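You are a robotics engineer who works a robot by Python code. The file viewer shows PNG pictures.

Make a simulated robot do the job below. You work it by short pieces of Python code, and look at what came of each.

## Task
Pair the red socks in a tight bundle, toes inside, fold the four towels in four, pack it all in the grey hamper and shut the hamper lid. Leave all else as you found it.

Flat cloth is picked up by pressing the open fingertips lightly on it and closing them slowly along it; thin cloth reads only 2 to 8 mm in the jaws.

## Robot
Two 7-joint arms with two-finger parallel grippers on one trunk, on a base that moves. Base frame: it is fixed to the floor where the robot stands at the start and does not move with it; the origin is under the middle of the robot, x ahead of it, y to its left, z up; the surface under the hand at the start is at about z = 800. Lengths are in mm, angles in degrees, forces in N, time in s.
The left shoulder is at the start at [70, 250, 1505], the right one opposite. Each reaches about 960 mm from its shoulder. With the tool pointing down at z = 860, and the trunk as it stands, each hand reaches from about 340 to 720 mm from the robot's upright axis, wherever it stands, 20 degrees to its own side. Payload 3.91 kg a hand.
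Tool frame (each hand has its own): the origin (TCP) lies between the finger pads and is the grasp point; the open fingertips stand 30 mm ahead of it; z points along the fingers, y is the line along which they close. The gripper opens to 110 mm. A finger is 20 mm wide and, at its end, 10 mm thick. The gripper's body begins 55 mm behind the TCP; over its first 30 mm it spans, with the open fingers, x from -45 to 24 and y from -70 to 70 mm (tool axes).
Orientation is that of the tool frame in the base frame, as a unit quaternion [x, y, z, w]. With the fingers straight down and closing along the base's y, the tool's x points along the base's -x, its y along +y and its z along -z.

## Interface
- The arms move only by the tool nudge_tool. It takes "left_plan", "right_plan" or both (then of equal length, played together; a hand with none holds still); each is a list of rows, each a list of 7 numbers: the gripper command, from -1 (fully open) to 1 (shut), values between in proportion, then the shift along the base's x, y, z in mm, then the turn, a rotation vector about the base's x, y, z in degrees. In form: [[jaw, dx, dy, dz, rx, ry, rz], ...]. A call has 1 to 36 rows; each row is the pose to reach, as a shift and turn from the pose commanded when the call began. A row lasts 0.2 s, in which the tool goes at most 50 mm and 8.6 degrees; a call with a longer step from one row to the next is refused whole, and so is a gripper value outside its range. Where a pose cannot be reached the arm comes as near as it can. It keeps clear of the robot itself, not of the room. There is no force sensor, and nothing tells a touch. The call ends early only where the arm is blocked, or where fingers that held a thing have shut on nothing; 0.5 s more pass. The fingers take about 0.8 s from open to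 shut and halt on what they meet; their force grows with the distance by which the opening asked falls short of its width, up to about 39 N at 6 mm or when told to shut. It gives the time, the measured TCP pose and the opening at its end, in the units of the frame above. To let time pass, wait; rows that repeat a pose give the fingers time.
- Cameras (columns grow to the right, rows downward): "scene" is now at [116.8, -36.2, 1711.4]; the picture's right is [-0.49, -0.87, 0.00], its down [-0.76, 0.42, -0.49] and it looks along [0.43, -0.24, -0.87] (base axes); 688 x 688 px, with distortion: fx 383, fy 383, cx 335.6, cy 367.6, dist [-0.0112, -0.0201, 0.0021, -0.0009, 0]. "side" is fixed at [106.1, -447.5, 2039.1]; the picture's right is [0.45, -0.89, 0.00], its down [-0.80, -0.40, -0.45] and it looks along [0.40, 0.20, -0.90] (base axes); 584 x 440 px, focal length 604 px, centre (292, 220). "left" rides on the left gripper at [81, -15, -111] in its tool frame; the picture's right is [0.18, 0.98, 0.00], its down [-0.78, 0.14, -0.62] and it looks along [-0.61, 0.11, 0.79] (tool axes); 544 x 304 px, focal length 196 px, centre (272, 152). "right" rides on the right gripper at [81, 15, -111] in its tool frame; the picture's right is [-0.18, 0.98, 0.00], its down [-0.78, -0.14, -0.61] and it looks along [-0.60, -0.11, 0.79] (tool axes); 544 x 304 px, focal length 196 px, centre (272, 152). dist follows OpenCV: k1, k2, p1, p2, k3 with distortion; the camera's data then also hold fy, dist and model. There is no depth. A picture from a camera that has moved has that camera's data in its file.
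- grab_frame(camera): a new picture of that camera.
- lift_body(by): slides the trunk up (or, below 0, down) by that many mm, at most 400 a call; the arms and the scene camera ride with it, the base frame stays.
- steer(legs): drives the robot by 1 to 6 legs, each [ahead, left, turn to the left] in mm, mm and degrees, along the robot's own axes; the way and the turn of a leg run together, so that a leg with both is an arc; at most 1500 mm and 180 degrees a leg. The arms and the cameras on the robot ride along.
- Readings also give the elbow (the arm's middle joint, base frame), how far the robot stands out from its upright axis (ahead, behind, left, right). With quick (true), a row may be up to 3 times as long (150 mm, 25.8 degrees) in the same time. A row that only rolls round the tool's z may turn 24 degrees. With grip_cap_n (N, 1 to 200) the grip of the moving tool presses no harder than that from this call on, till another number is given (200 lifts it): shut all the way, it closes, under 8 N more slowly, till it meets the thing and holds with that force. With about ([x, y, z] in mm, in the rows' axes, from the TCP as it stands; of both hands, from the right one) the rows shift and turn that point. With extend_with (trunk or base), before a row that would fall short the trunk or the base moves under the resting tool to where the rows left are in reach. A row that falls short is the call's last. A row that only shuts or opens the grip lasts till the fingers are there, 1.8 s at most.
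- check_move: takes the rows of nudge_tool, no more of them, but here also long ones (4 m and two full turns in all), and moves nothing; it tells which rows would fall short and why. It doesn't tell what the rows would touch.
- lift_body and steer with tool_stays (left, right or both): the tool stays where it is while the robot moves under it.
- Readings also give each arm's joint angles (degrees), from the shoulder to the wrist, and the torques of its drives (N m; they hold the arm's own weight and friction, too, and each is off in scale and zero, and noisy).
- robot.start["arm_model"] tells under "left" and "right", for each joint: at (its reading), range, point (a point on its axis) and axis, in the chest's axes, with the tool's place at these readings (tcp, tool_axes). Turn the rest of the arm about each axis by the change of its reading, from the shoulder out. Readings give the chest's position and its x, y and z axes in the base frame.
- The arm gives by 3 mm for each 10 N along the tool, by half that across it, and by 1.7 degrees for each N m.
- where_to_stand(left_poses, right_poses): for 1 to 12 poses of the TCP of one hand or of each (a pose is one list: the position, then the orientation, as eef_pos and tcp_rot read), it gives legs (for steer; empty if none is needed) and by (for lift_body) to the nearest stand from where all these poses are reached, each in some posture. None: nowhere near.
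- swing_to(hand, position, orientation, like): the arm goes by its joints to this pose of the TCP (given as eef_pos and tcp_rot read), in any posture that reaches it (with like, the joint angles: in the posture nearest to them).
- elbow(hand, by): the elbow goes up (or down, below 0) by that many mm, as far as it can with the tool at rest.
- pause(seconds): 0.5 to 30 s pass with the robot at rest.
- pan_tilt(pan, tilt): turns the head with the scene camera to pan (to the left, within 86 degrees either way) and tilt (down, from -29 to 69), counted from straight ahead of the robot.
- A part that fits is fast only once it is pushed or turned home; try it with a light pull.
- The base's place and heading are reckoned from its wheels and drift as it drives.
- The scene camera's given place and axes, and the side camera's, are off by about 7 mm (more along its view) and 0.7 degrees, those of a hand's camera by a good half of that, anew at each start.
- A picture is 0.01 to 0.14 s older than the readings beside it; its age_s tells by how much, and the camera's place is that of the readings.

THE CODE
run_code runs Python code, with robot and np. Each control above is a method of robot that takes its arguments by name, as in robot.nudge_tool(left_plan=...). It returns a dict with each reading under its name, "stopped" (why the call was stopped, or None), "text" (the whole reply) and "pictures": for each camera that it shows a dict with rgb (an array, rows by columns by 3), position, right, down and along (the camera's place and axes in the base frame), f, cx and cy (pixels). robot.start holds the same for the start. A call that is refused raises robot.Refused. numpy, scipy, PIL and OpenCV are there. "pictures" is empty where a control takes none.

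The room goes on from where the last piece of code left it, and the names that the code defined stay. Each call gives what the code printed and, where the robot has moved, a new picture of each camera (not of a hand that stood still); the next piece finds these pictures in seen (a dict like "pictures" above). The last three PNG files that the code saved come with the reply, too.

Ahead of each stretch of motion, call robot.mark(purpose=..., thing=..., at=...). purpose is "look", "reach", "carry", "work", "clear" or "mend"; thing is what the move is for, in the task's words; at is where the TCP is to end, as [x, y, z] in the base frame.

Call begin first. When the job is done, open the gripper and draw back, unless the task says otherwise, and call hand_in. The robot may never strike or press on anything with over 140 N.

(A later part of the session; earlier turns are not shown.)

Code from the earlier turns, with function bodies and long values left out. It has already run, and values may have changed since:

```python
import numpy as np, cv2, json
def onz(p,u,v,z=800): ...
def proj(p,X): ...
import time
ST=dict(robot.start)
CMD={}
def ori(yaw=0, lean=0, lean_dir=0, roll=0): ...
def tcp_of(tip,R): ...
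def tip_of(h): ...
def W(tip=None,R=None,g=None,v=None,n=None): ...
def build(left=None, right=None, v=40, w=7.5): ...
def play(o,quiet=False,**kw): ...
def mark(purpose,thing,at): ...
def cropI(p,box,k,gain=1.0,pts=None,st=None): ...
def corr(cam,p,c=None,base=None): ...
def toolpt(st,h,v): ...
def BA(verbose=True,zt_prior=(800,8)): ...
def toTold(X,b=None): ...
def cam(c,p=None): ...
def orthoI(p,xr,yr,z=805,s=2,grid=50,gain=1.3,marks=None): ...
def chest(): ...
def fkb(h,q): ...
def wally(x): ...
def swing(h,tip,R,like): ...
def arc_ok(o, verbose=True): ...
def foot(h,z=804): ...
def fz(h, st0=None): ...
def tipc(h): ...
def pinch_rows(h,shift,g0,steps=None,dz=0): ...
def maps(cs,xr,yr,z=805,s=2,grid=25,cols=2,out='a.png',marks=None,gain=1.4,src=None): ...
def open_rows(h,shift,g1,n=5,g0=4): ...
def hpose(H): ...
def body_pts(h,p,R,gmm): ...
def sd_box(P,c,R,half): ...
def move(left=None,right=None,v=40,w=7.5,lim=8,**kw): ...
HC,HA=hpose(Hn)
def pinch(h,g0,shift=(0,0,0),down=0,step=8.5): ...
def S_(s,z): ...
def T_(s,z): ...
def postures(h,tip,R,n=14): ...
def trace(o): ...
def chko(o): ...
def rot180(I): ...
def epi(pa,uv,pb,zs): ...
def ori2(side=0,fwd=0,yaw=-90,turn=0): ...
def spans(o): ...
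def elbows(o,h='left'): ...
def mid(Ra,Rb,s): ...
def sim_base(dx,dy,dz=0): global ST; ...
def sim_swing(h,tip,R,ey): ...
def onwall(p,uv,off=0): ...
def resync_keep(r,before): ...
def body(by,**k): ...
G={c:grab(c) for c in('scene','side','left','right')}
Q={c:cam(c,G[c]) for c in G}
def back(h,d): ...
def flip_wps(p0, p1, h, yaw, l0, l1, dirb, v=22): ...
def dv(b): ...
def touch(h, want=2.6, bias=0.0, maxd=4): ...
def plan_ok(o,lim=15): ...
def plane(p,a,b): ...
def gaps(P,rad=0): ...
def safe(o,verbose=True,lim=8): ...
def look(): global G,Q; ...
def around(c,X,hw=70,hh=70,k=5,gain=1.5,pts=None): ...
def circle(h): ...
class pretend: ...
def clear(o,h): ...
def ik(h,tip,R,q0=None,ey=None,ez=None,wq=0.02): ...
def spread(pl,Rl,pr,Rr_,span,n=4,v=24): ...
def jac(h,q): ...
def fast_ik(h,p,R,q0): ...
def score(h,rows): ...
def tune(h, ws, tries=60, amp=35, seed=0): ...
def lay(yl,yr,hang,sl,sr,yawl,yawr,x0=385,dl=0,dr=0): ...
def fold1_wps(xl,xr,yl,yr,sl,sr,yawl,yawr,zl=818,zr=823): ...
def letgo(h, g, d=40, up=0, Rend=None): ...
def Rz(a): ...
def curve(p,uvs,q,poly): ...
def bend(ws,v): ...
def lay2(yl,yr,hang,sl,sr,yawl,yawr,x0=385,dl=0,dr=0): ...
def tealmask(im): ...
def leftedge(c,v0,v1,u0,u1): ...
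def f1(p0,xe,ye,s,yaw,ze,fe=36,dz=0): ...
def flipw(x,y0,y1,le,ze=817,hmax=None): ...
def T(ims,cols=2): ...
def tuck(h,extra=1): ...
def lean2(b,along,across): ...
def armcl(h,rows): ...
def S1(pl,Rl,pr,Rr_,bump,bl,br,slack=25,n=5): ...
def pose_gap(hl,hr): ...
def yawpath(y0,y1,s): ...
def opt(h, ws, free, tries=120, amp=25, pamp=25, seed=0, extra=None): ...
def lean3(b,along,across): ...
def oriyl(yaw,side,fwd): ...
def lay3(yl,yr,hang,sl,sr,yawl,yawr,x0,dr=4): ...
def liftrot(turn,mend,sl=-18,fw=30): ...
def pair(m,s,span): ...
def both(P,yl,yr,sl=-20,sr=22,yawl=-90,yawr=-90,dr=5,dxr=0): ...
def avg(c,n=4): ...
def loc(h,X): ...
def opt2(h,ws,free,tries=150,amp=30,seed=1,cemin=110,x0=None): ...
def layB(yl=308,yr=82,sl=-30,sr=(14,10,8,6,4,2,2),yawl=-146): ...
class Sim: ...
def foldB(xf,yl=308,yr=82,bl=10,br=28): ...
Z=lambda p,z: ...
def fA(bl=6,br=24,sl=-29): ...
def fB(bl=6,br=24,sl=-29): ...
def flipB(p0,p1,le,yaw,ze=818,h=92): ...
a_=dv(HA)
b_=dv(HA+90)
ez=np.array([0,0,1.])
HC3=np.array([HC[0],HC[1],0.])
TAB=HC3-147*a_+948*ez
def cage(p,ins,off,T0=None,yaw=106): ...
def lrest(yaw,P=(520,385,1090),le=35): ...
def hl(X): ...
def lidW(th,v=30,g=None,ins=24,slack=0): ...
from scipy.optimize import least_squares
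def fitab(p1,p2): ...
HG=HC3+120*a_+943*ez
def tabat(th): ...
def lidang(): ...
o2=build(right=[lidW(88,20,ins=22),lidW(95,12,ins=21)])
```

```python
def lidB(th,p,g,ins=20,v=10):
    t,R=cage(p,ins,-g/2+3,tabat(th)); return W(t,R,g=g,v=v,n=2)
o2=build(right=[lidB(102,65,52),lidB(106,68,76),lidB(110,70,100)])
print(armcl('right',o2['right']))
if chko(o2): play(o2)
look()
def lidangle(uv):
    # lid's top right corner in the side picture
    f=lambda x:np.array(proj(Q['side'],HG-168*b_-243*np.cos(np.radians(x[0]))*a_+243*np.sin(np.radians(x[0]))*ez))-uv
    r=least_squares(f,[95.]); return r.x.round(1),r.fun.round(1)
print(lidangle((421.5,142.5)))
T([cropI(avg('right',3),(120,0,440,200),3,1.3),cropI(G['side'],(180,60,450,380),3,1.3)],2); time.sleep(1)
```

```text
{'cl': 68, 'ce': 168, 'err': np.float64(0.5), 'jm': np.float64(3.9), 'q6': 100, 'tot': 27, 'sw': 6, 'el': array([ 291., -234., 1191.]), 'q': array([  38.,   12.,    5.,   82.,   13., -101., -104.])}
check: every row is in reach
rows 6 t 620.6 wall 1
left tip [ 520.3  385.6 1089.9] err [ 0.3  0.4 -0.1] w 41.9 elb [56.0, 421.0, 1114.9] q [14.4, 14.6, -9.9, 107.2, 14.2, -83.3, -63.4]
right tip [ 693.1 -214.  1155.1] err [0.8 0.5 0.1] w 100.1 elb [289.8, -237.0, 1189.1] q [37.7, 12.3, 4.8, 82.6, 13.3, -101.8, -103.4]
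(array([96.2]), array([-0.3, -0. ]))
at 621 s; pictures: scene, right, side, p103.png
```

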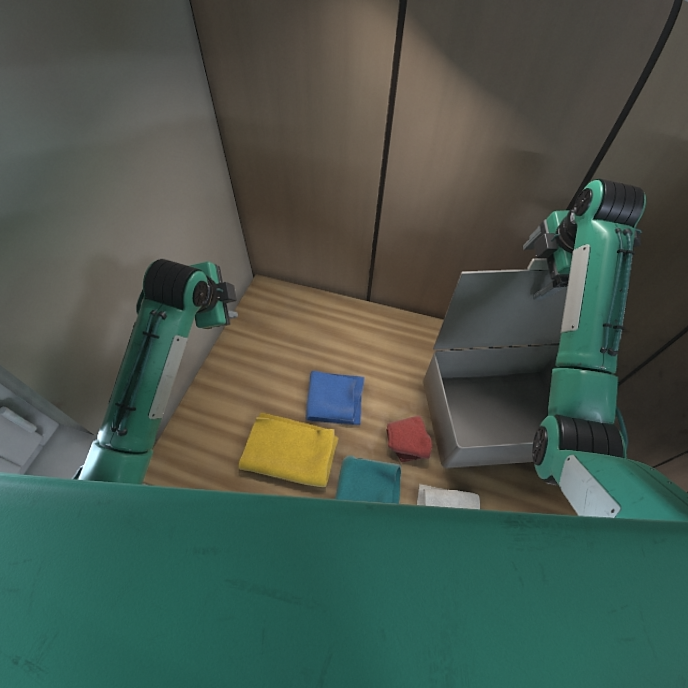

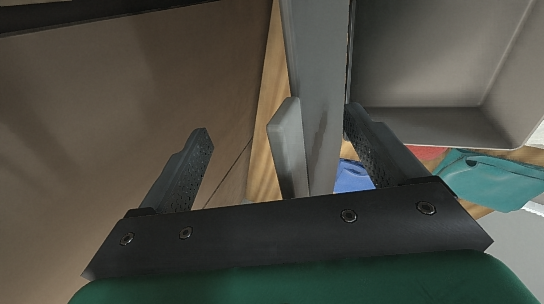

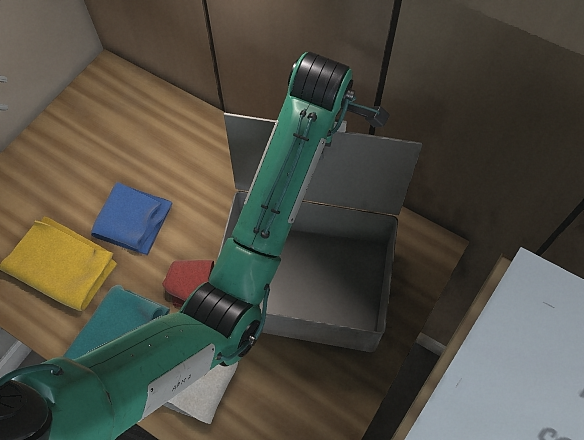

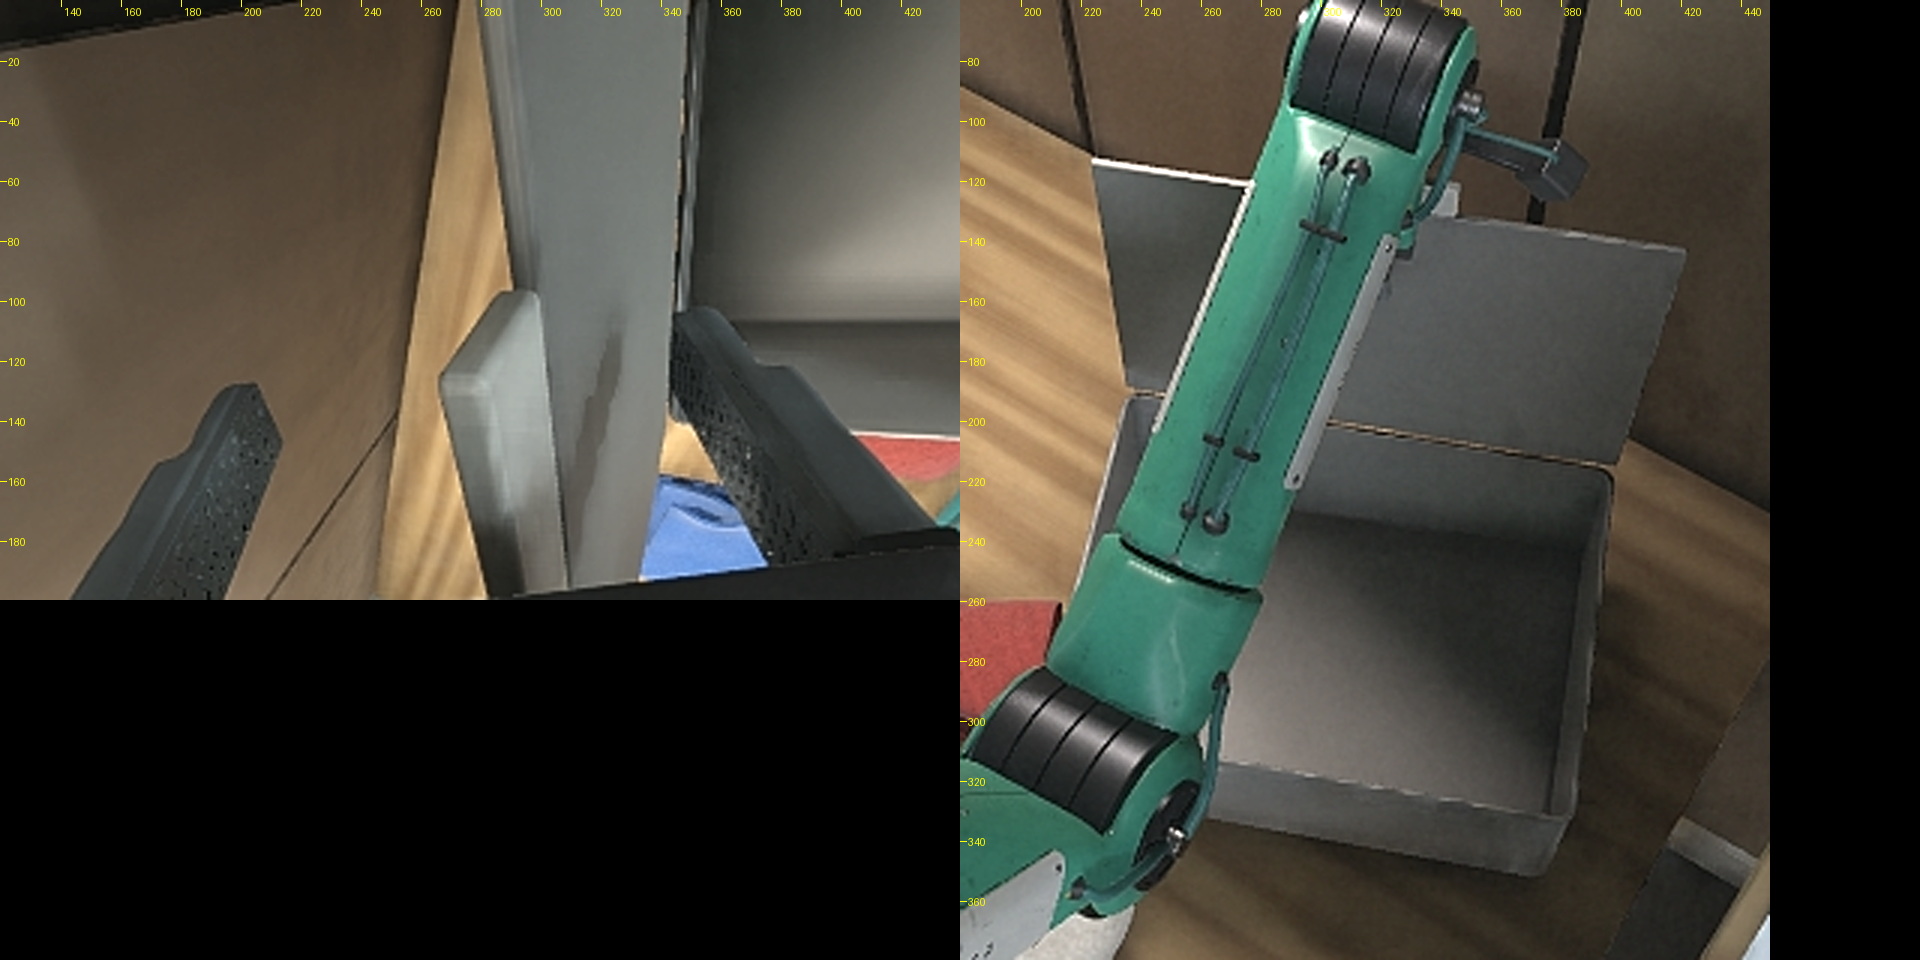

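```python
LID=96
SD=avg('side',5); Qs=cam('side',SD) if False else Q['side']
T([orthoI(Q['side'],(110,620),(-100,380),815,1.8,20,1.3),orthoI(Q['scene'],(110,620),(-100,380),815,1.8,20,1.3)],2); time.sleep(1)
for nm,uv,z in(('rim BR',(397.5,217),943),('rim FR',(384,332),943),('floor BR',(386.5,241),804),('floor right edge front',(376.5,328),804),('foot FR',(374,351.5),800),('rim BL',(235,191),943)): print(nm,hl(onz(Q['side'],*uv,z)))
for nm,uv,z in(('floor FL',(480,106),804),('rim FL',(520,150),943),('floor left edge',(400,106.5),804),('rim left',(420,145),943)): print(nm,hl(onz(Q['right'],*uv,z)))
```

```text
rim BR [ 128.7 -167.   943. ]
rim FR [-111.3 -168.3  943. ]
floor BR [ 138.5 -162.6  804. ]
floor right edge front [ -62.7 -165.3  804. ]
foot FR [-111.4 -166.7  800. ]
rim BL [127.4 167.5 943. ]
floor FL [-105.9  160.4  804. ]
rim FL [-108.1  161.   943. ]
floor left edge [ 28.6 160.9 804. ]
rim left [ 12.9 162.5 943. ]
at 621 s; pictures: p104.png
```

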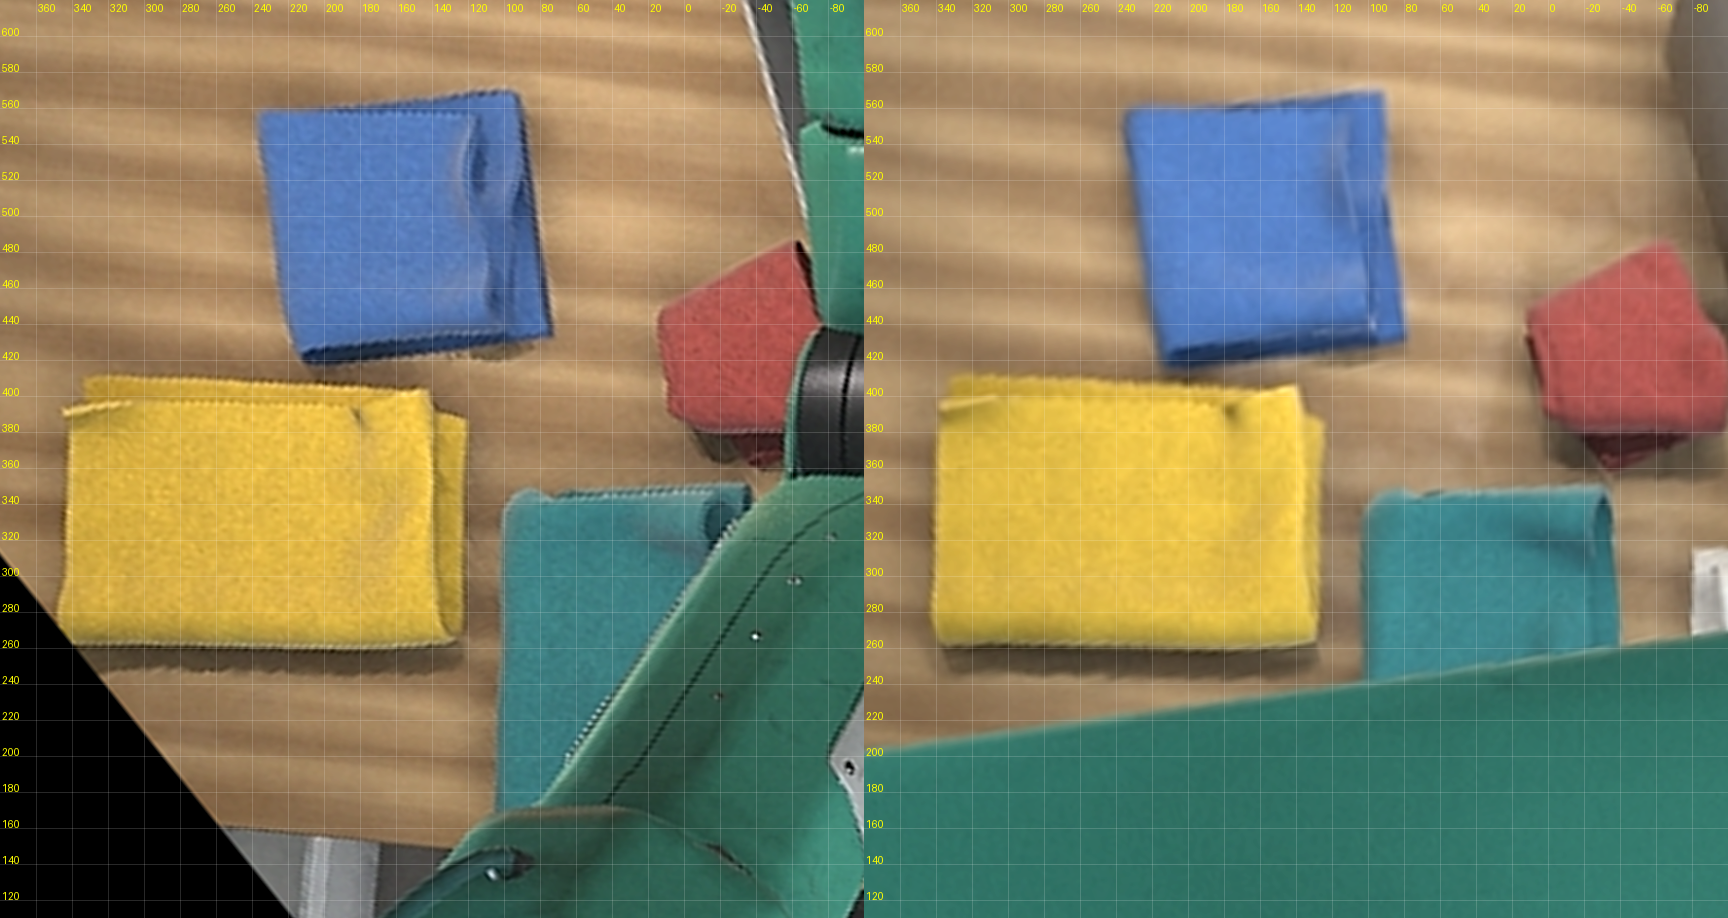

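```python
T([cropI(avg('scene',4),(415,330,575,480),5,1.8),cropI(avg('side',4),(300,190,420,365),5,1.8),cropI(avg('right',4),(330,40,544,170),4,1.6)],2); time.sleep(1)
```

```text
at 621 s; pictures: p105.png
```

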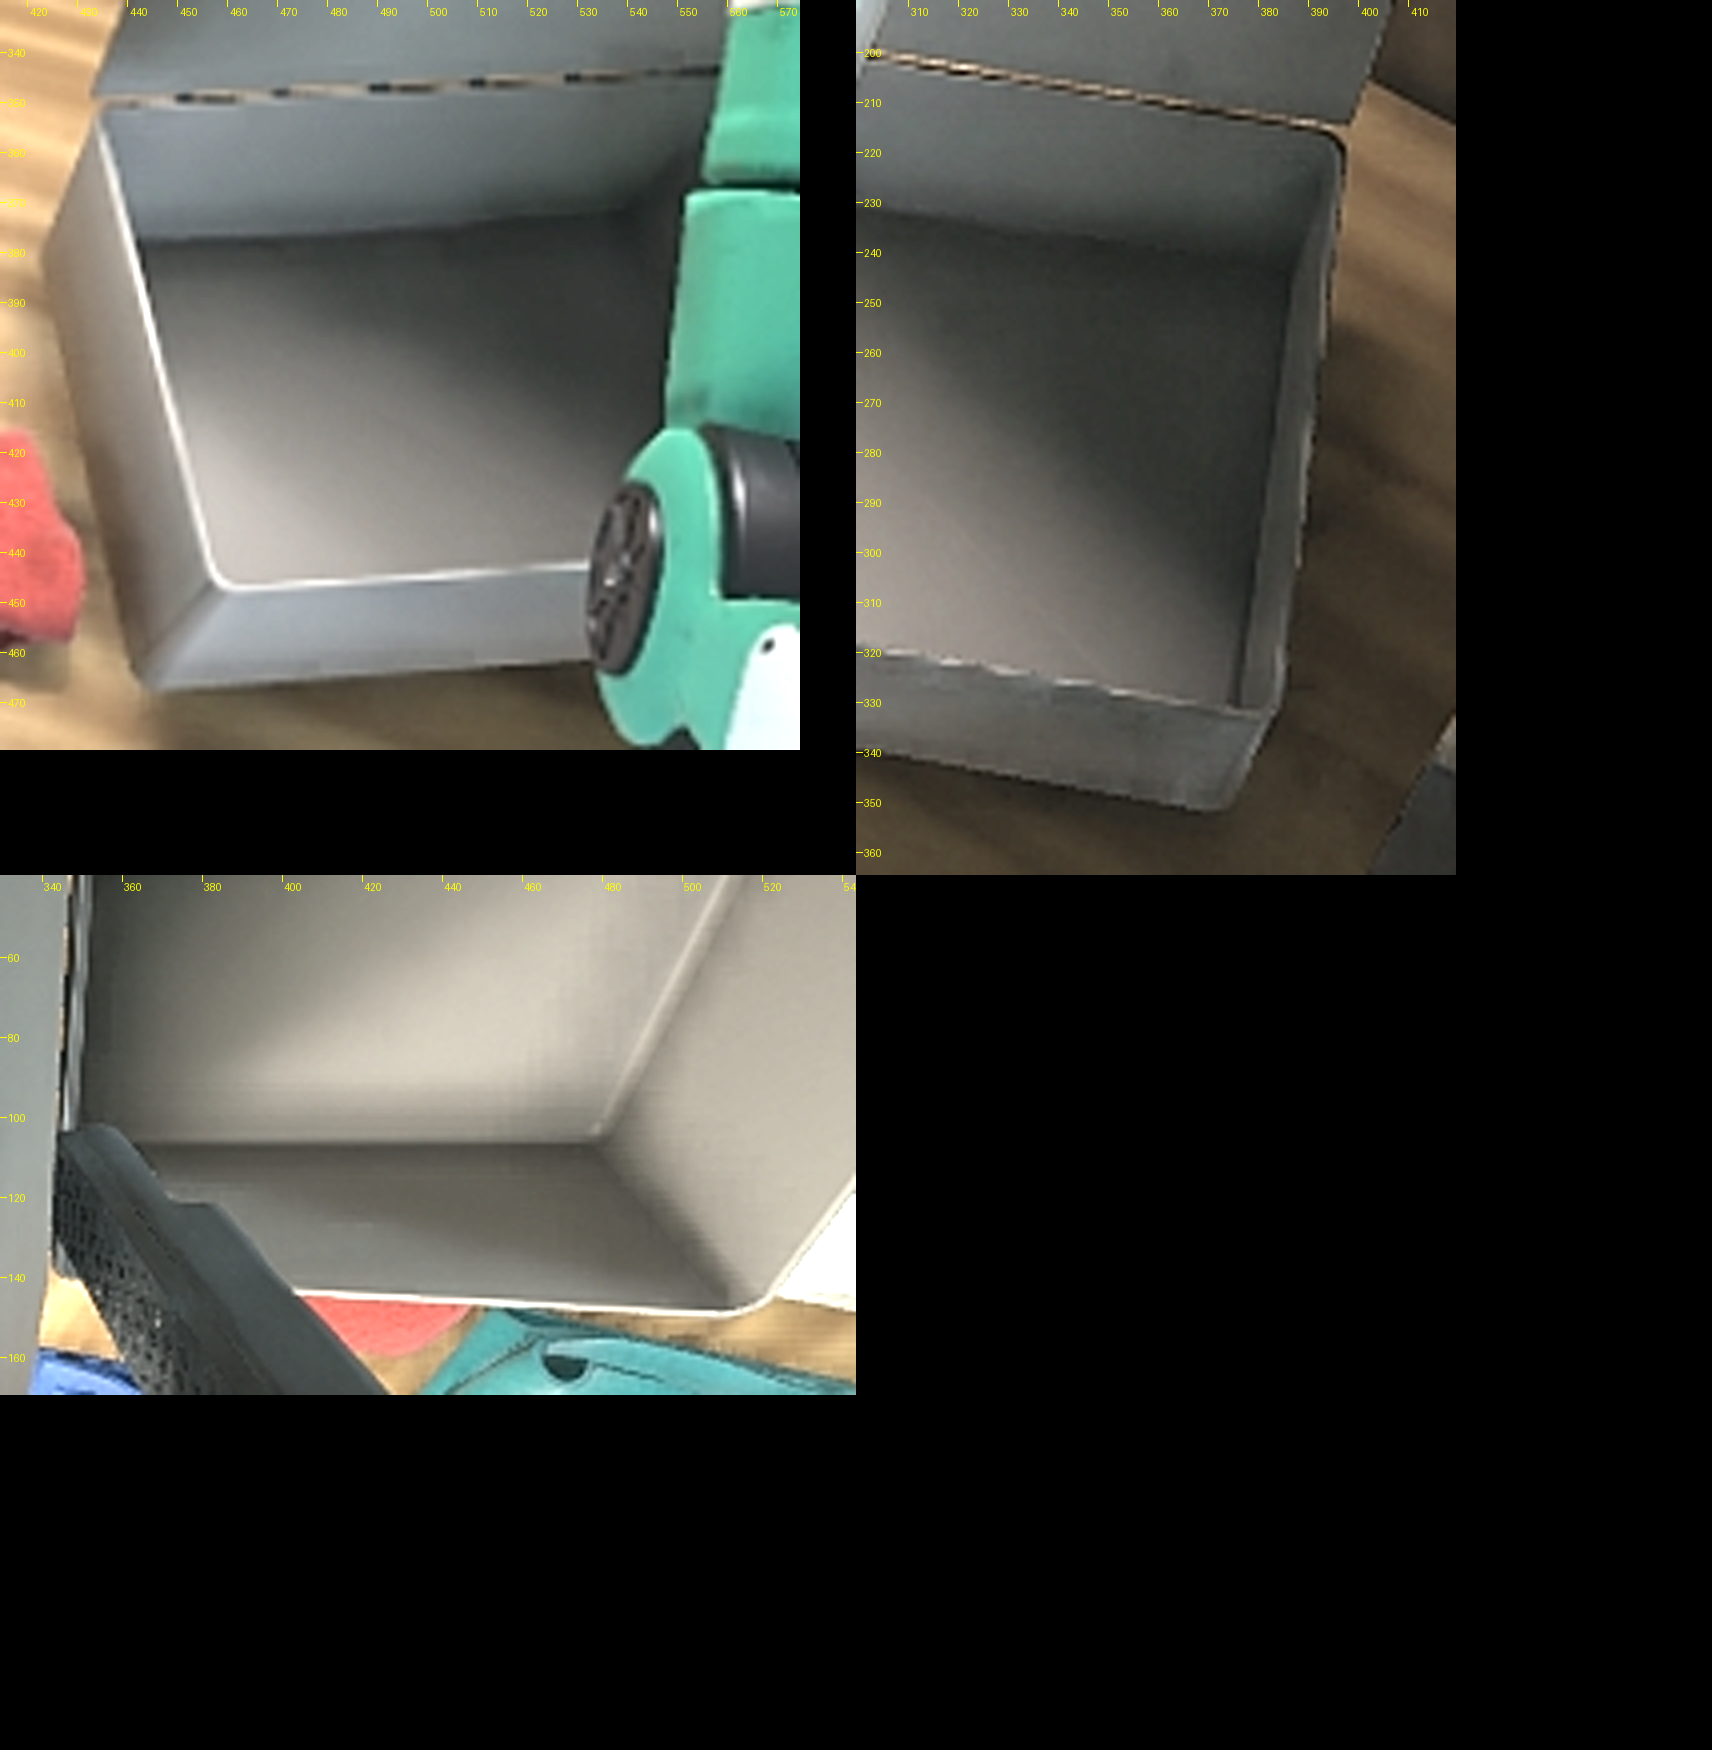

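```python
for c,nm,uvs,zs in(('scene','front rim',[(465,447),(525,443)],(943,950)),('scene','left rim',[(436,358),(455,438)],(943,950)),('scene','back rim',[(450,350.5),(540,345.5)],(943,950)),('scene','front foot',[(450,467.5),(525,462)],(800,)),('scene','back floor',[(450,377.5),(530,372)],(804,)),('scene','left foot',[(424,385),(440,460)],(800,)),
  ('side','front rim',[(305,320),(370,330.7)],(943,950)),('side','back rim',[(310,203),(385,214.5)],(943,950)),('side','right rim',[(396.5,230),(386,320)],(943,950)),('side','front foot',[(305,340.5),(365,351.3)],(800,)),('side','back floor',[(305,232),(375,242)],(804,)),
  ('right','front rim',[(527,138),(542,117)],(943,950)),('right','front floor',[(485,95),(510,48)],(804,)),('right','left floor',[(380,106.5),(470,106.5)],(804,))):
    print(c,nm,[[hl(onz(Q[c],*uv,z))[:2].tolist() for uv in uvs] for z in zs])
```

```text
scene front rim [[[-114.9, 153.8], [-115.3, 24.6]], [[-117.2, 156.5], [-117.7, 28.5]]]
scene left rim [[[107.2, 168.2], [-94.0, 170.1]], [[102.8, 170.7], [-96.5, 172.7]]]
scene back rim [[[126.3, 129.7], [126.7, -95.9]], [[121.7, 132.6], [122.2, -90.9]]]
scene front foot [[[-115.1, 147.4], [-115.0, -38.9]]]
scene back floor [[[128.8, 92.1], [131.4, -135.0]]]
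scene left foot [[[112.6, 166.5], [-95.2, 167.6]]]
side front rim [[[-115.5, -22.0], [-113.6, -142.8]], [[-117.7, -22.2], [-115.7, -142.3]]]
side back rim [[[128.0, 11.1], [129.7, -141.7]], [[124.3, 10.6], [126.0, -141.2]]]
side right rim [[[99.5, -168.2], [-88.0, -169.3]], [[96.0, -167.6], [-90.3, -168.6]]]
side front foot [[[-114.9, -24.0], [-114.4, -148.6]]]
side back floor [[[127.1, 19.3], [131.4, -137.8]]]
right front rim [[[-106.2, 139.6], [-105.6, 106.2]], [[-101.4, 135.0], [-100.8, 102.3]]]
right front floor [[[-105.0, 137.6], [-106.6, 56.3]]]
right left floor [[[68.0, 160.7], [-91.1, 161.4]]]
at 621 s; pictures: none, as the robot has not moved
```

```python
HC=np.array(HC,float); HC[:2]+=7*a_[:2]; HC3=np.array([HC[0],HC[1],0.])
def HP(a,b,z): return HC3+a*a_+b*b_+z*ez
t0=tipc('right'); R0=CMD['right'][1]; zv=R0.apply([0,0,1])
GY=66; PY=np.array([260-7+GY/2,236,0.]); RY=ori(90,12,0)
ws=[W(t0-45*zv+[0,0,10],v=30),W([625,-190,1240],ori(104,18,16),g=GY,v=40),W([500,-50,1160],ori(100,14,20),v=46),W([385,110,1010],ori(94,12,10),v=46),W([300,215,905],ori(90,12,0),v=40),W(Z(PY,860),RY,v=20)]
ws2=opt('right',ws,[2,3],tries=80,amp=15,pamp=25)
o=build(right=ws2); print(safe(o,lim=0),chko(o))
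o3=build(right=ws2+[W(Z(PY,809),v=14)]); print(chko(o3),armcl('right',o3['right']))
```

```text
[[ 13. -13.  11.  10.  -7.  -6.]
 [ -4.   3.   1.  -7. -11.   4.]] ({'cl': 28, 'ce': 76, 'err': np.float64(0.5), 'jm': np.float64(15.2), 'q6': 82, 'tot': 460, 'sw': 0, 'el': array([  73.,  -94., 1099.]), 'q': array([  7., -10., -55.,  77., -11., -84., -26.])}, 21)
right 21 rows; elbow end [  73.6  -94.  1099.1] y range -378.0 -94.0 ik err 0.0 q4 77.0 120.0 q6 -107.0 q7 -103.0 -26.0 {'hand-lid': (23, 0)}
check: every row is in reach
True True
check: every row is in reach
True {'cl': 28, 'ce': 75, 'err': np.float64(0.9), 'jm': np.float64(15.2), 'q6': 76, 'tot': 482, 'sw': 1, 'el': array([  78.,  -88., 1101.]), 'q': array([  8., -11., -55.,  68., -11., -76., -24.])}
at 621 s; pictures: scene, side
```

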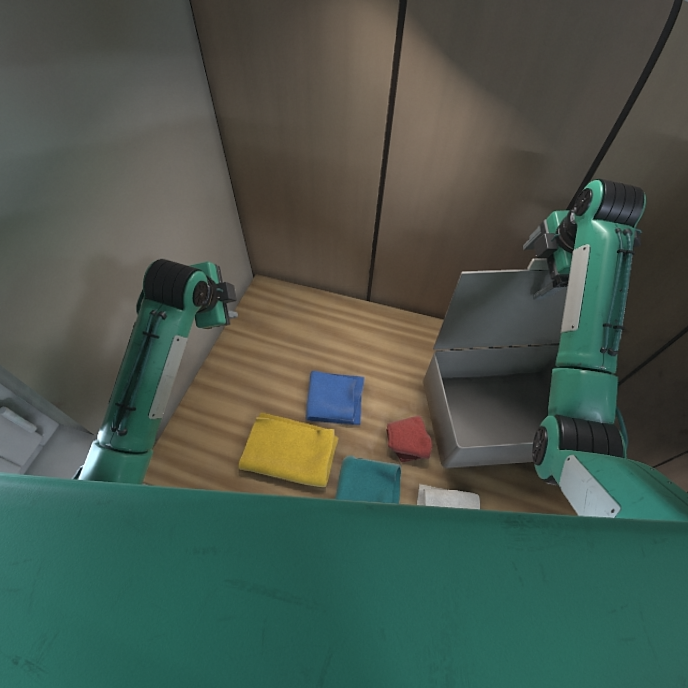

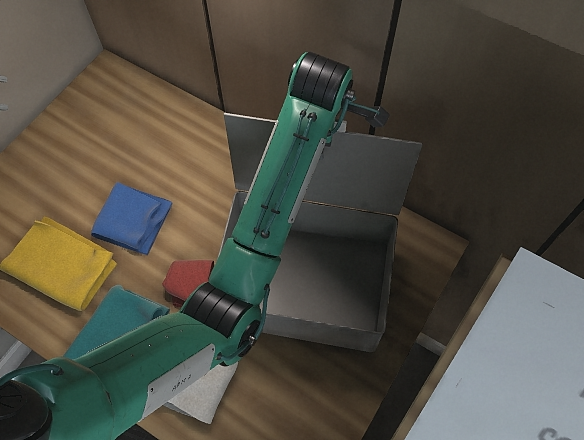

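```python
def eltrace(h,rows):
    q=np.array(ST[h+'_joint angles'],float); out=[]
    for p,R,g in rows:
        q,e,pts=fast_ik(h,p,R,q); out.append(pts[3].round().astype(int).tolist())
    return out
ws=[W(t0-45*zv+[0,0,10],v=30),W([640,-175,1236],ori(102,24,20),g=GY,v=40),W([560,-20,1150],ori(96,24,35),v=46),W([435,130,1010],ori(92,18,25),v=46),W([320,218,905],ori(90,13,5),v=40),W(Z(PY,860),RY,v=20)]
o=build(right=ws); print(eltrace('right',o['right'])); print(safe(o,lim=0),chko(o),armcl('right',o['right']))
```

```text
[[299, -241, 1199], [299, -277, 1208], [290, -311, 1213], [283, -323, 1212], [276, -315, 1202], [265, -296, 1185], [251, -276, 1168], [235, -258, 1153], [222, -242, 1142], [207, -226, 1131], [191, -210, 1122], [175, -195, 1115], [159, -180, 1109], [144, -165, 1104], [129, -150, 1101], [114, -135, 1099], [101, -122, 1098], [93, -110, 1098], [85, -105, 1098], [80, -99, 1099], [77, -96, 1099]]
right 21 rows; elbow end [  77.   -95.7 1099.2] y range -323.0 -96.0 ik err 0.0 q4 77.0 107.0 q6 -107.0 q7 -103.0 -26.0 {'hand-lid': (5, 6)}
check: every row is in reach
True True {'cl': 5, 'ce': 132, 'err': np.float64(0.5), 'jm': np.float64(12.3), 'q6': 84, 'tot': 370, 'sw': 1, 'el': array([  77.,  -96., 1099.]), 'q': array([  8.,  -9., -55.,  77., -10., -84., -26.])}
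at 621 s; pictures: scene, side
```

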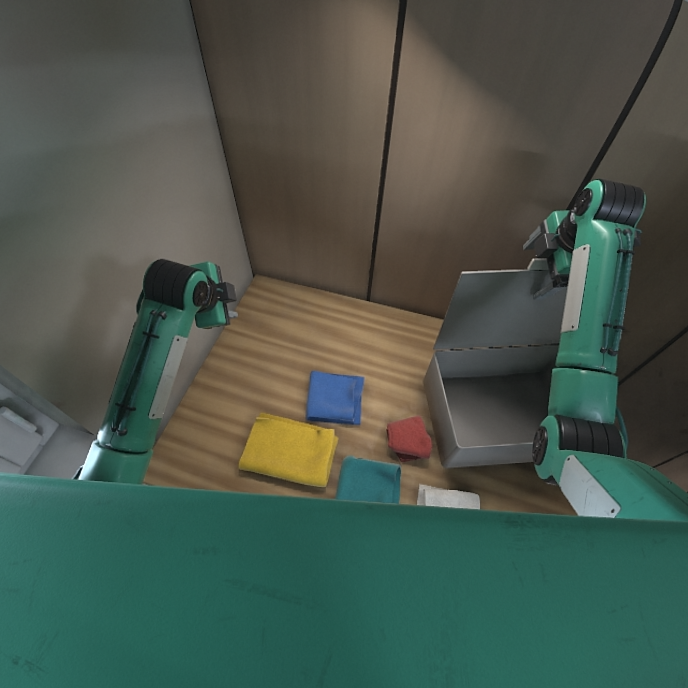

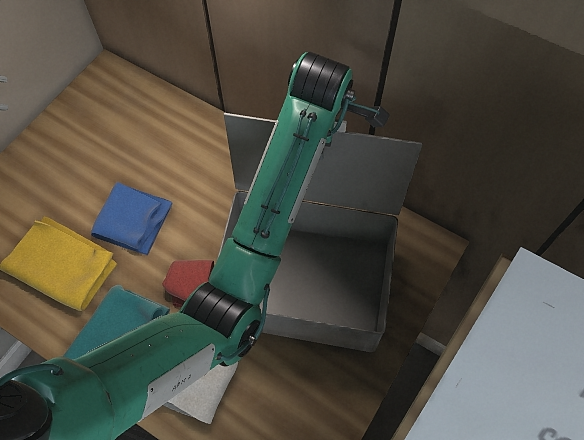

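```python
ws=[W(t0-45*zv+[0,0,12],v=30),W([622,-185,1238],ori(102,26,20),g=GY,v=40),W([538,-35,1160],ori(96,26,35),v=46),W([430,125,1012],ori(92,18,25),v=46),W([320,218,905],ori(90,13,5),v=40),W(Z(PY,856),RY,v=20)]
o=build(right=ws); print(armcl('right',o['right']))
mark('reach','yellow towel: its folded edge, to pack it',tcp_of(Z(PY,809),RY))
if plan_ok(o,15): play(o)
look()
T([cropI(avg('right',3),(120,0,440,220),3,1.3),orthoI(Q['right'],(200,440),(100,380),820,3,20,1.3)],2); time.sleep(1)
```

```text
{'cl': 28, 'ce': 118, 'err': np.float64(0.6), 'jm': np.float64(11.6), 'q6': 83, 'tot': 388, 'sw': 0, 'el': array([  74.,  -94., 1099.]), 'q': array([  7., -10., -55.,  77., -10., -83., -26.])}
right 21 rows; elbow end [  74.1  -94.  1099.2] y range -334.0 -94.0 ik err 0.0 q4 77.0 112.0 q6 -107.0 q7 -103.0 -26.0 {'hand-lid': (23, 0)}
check: every row is in reach
rows 21 t 625.8 wall 2
left tip [ 519.9  386.9 1089.6] err [-0.1  1.8 -0.4] w 41.9 elb [57.0, 420.2, 1114.9] q [14.5, 14.5, -10.0, 106.9, 14.2, -83.2, -63.4]
right tip [286.8 236.7 856.6] err [0.7 0.6 0.6] w 66.3 elb [91.0, -104.9, 1099.1] q [9.6, -7.9, -58.6, 77.2, -7.0, -83.9, -22.6]
at 626 s; pictures: scene, right, side, p106.png
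```

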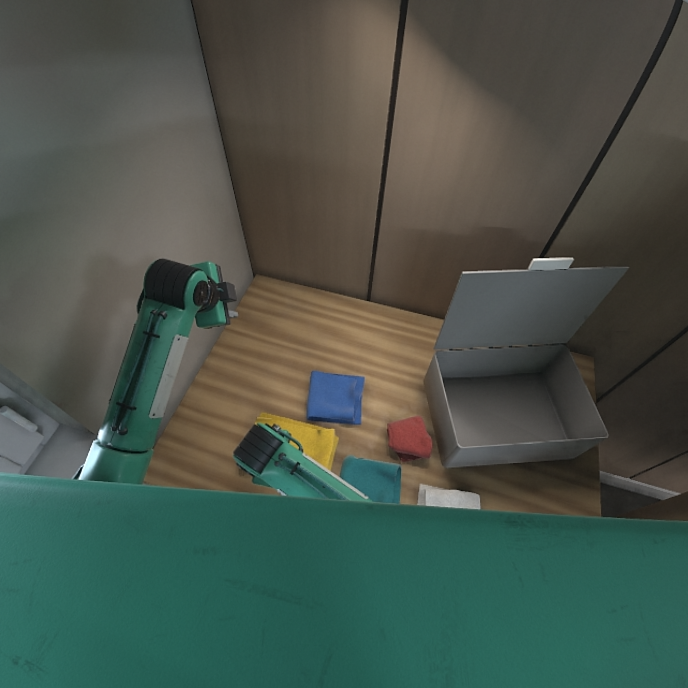

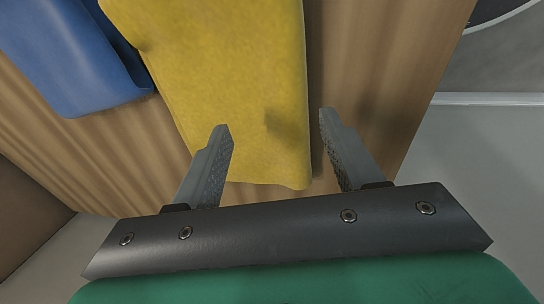

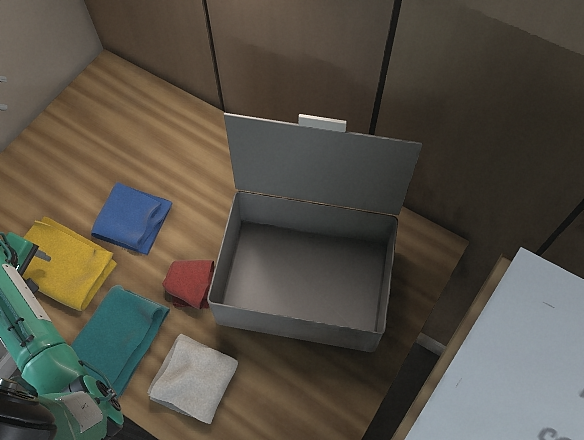

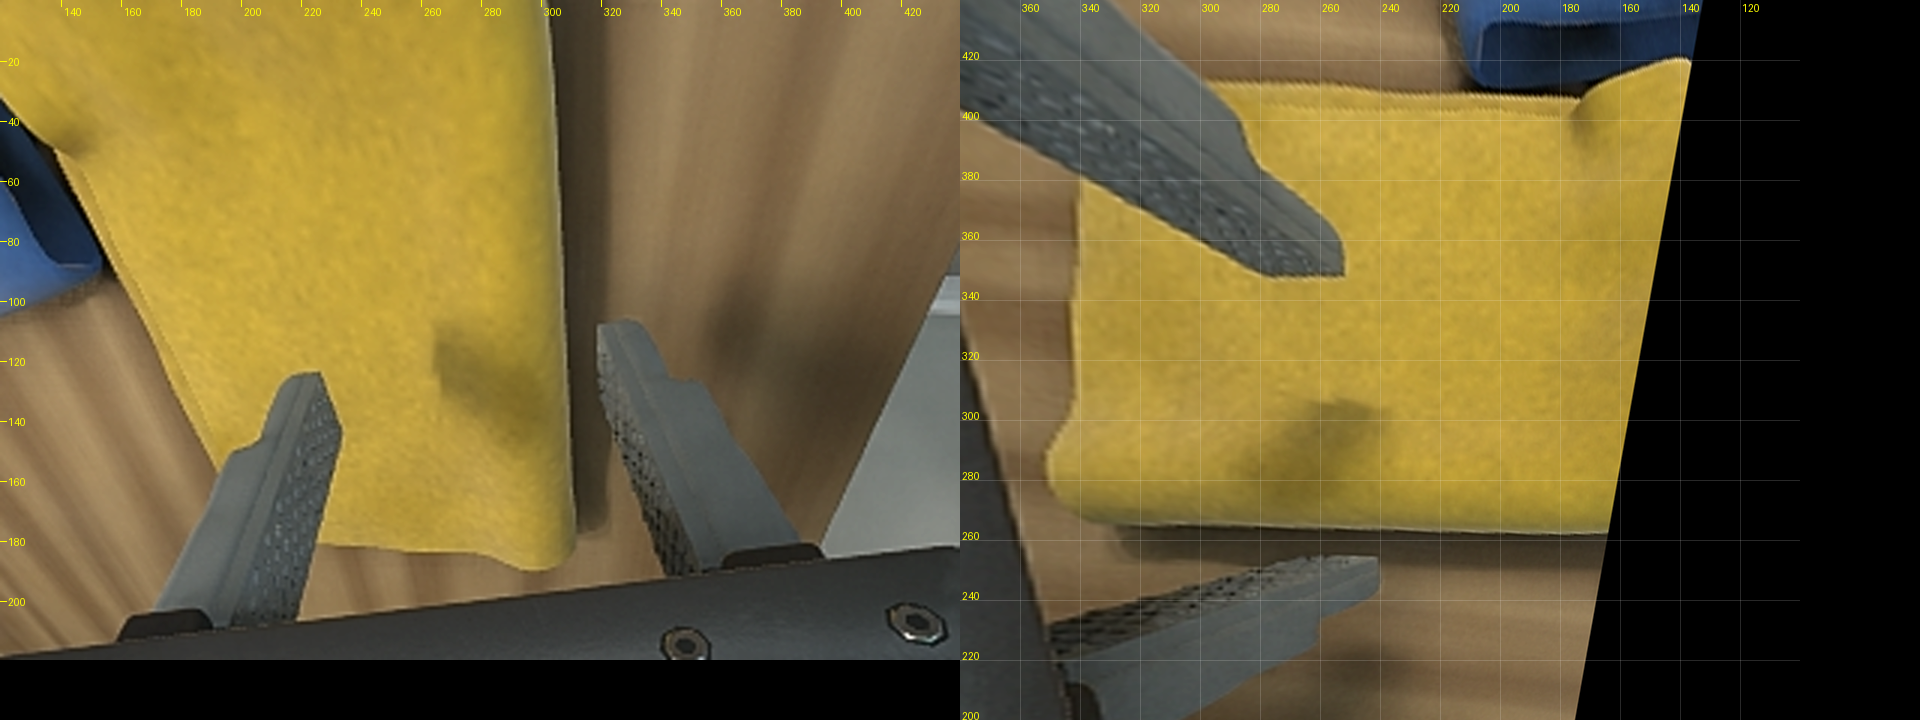

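```python
PY=np.array([286,235,0.])
o=build(right=[W(Z(PY,825),v=18),W(Z(PY,810),v=8)]); play(o,quiet=True)
d,e_=touch('right',bias=0.5); print(d,e_)
rows=pinch('right',GY,22*dv(0)+[0,0,-3.5],max(d,0),step=7)
p,R,g=rows[-1]; rows+=[(p+[2,0,12],R,1.0),(p+[6,0,28],R,1.0),(p+[12,0,48],R,1.0)]
play({'right':rows}); look()
T([cropI(avg('right',3),(120,0,440,220),3,1.3),cropI(avg('side',3),(0,190,140,330),5,1.3)],2); time.sleep(1)
```

```text
2.544428022014222 0.055571977985778176
rows 13 t 630.0 wall 4
left tip [ 520.   386.8 1089.8] err [ 0.   1.7 -0.2] w 41.9 elb [57.0, 420.2, 1114.9] q [14.5, 14.5, -10.0, 107.0, 14.2, -83.2, -63.4]
right tip [320.6 235.4 852.4] err [0.6 0.4 0.5] w 12.7 elb [125.8, -105.1, 1106.9] q [15.0, -7.2, -59.8, 73.3, -1.8, -82.4, -22.0]
at 630 s; pictures: scene, right, side, p107.png
```

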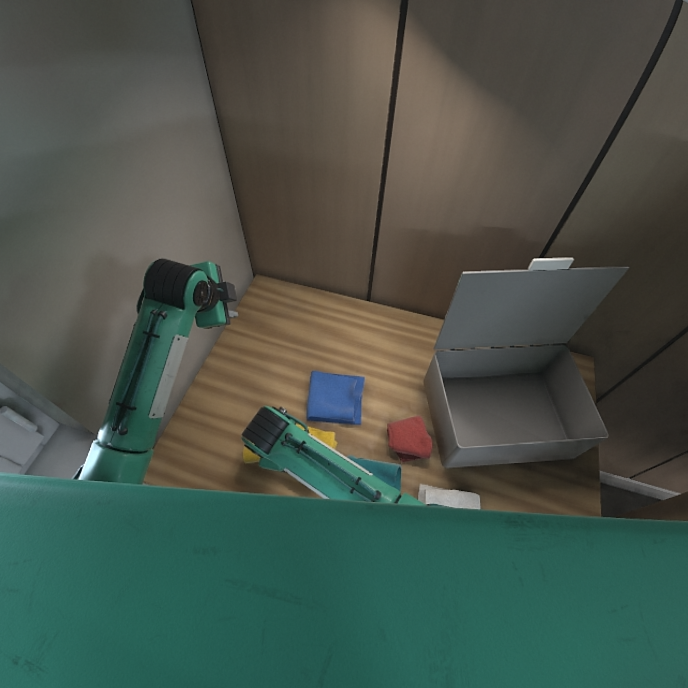

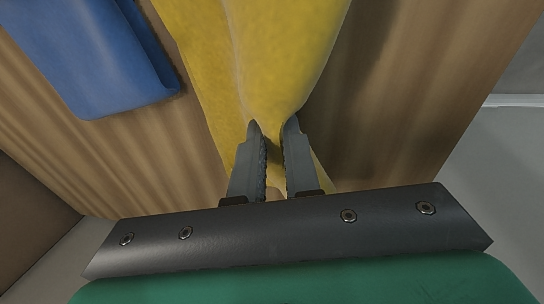

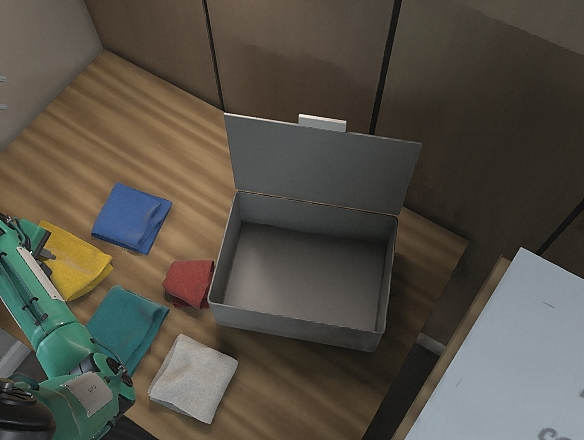

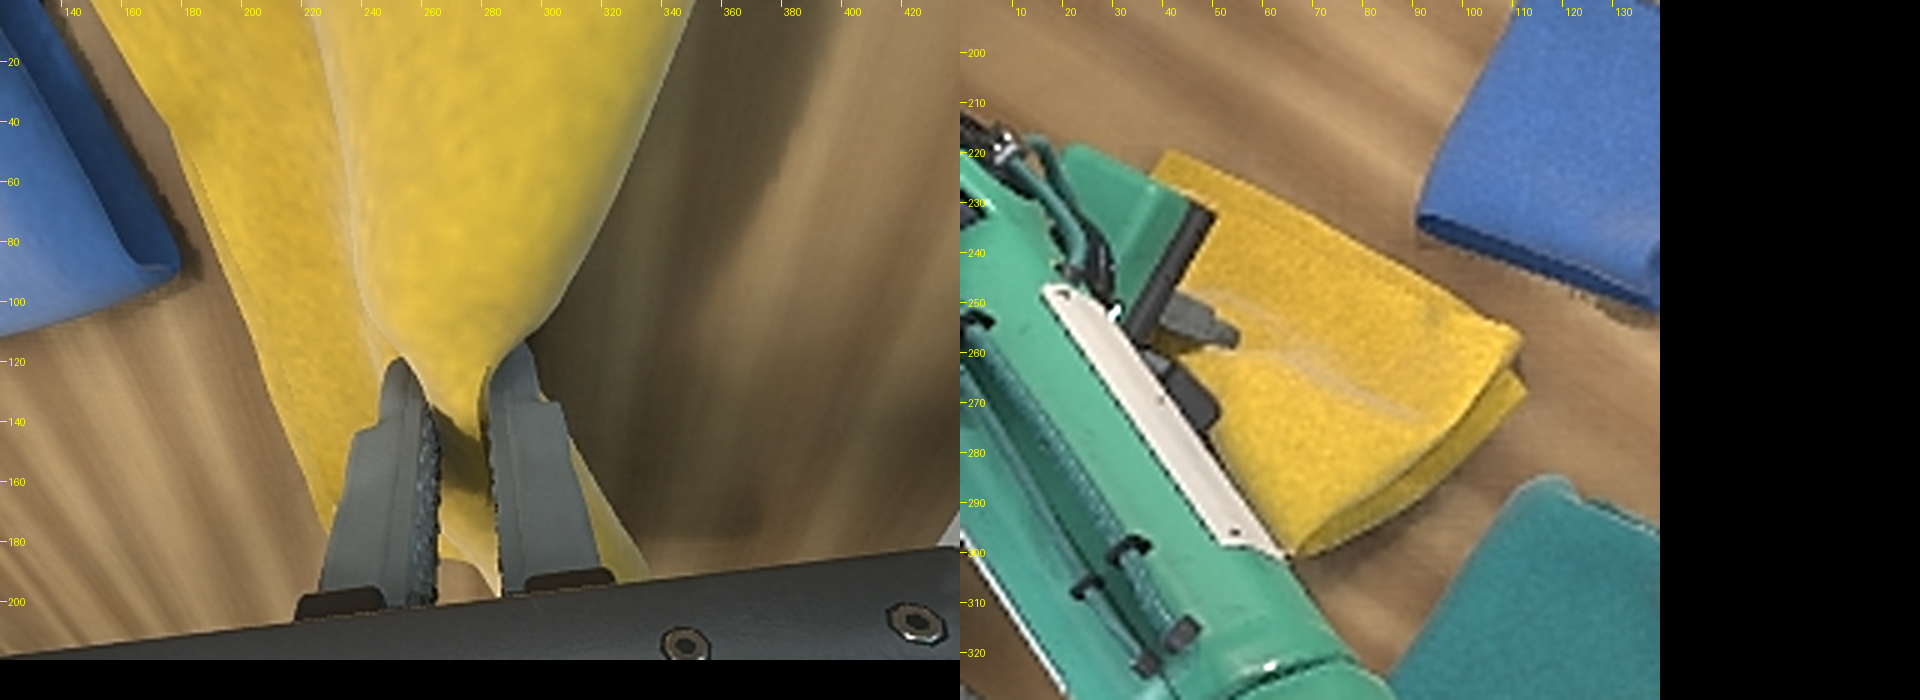

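```python
YH=HA
ws=[W([335,234,905],ori(90,8,0),v=26),W([365,205,1000],ori(80,3,0),v=34),W([420,105,1075],ori(58,4,120),v=38),W([462,-15,1100],ori(34,10,110),v=38),W(HP(0,112,1095),ori(YH,16,HA+90),v=26)]
o=build(right=ws); print(armcl('right',o['right']))
mark('carry','yellow towel: into the hamper',tcp_of(HP(0,50,825),ori(YH,35,HA+90)))
if plan_ok(o,15): play(o)
look(); X=HP(0,112,1040)
T([cropI(avg('right',3),(60,0,480,220),2,1.3),around('side',X,80,80,4,1.4),around('scene',X,80,80,4,1.4),cropI(G['left'],(0,120,200,304),3,1.8)],2); time.sleep(1)
```

```text
{'cl': 59, 'ce': 34, 'err': np.float64(0.7), 'jm': np.float64(13.2), 'q6': 86, 'tot': 326, 'sw': 51, 'el': array([ 218., -414., 1223.]), 'q': array([ 28.,  41., -28., 100.,  64., -99.,  24.])}
right 18 rows; elbow end [ 218.2 -413.7 1222.5] y range -414.0 -97.0 ik err 0.0 q4 76.0 105.0 q6 -108.0 q7 -25.0 24.0 {'elbow-easel': (35, 17)}
hands gap 50
check: every row is in reach
rows 18 t 634.9 wall 9
left tip [ 520.1  384.8 1090.5] err [ 0.1 -0.4  0.5] w 41.9 elb [55.9, 419.9, 1116.0] q [14.4, 14.5, -10.0, 107.0, 14.2, -83.1, -63.4]
right tip [ 500.6 -153.1 1095.8] err [0.2 0.1 0.9] w 12.1 elb [220.0, -424.0, 1229.0] q [28.6, 42.2, -29.6, 101.4, 65.4, -97.7, 25.1]
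at 635 s; pictures: scene, right, side, p108.png
```

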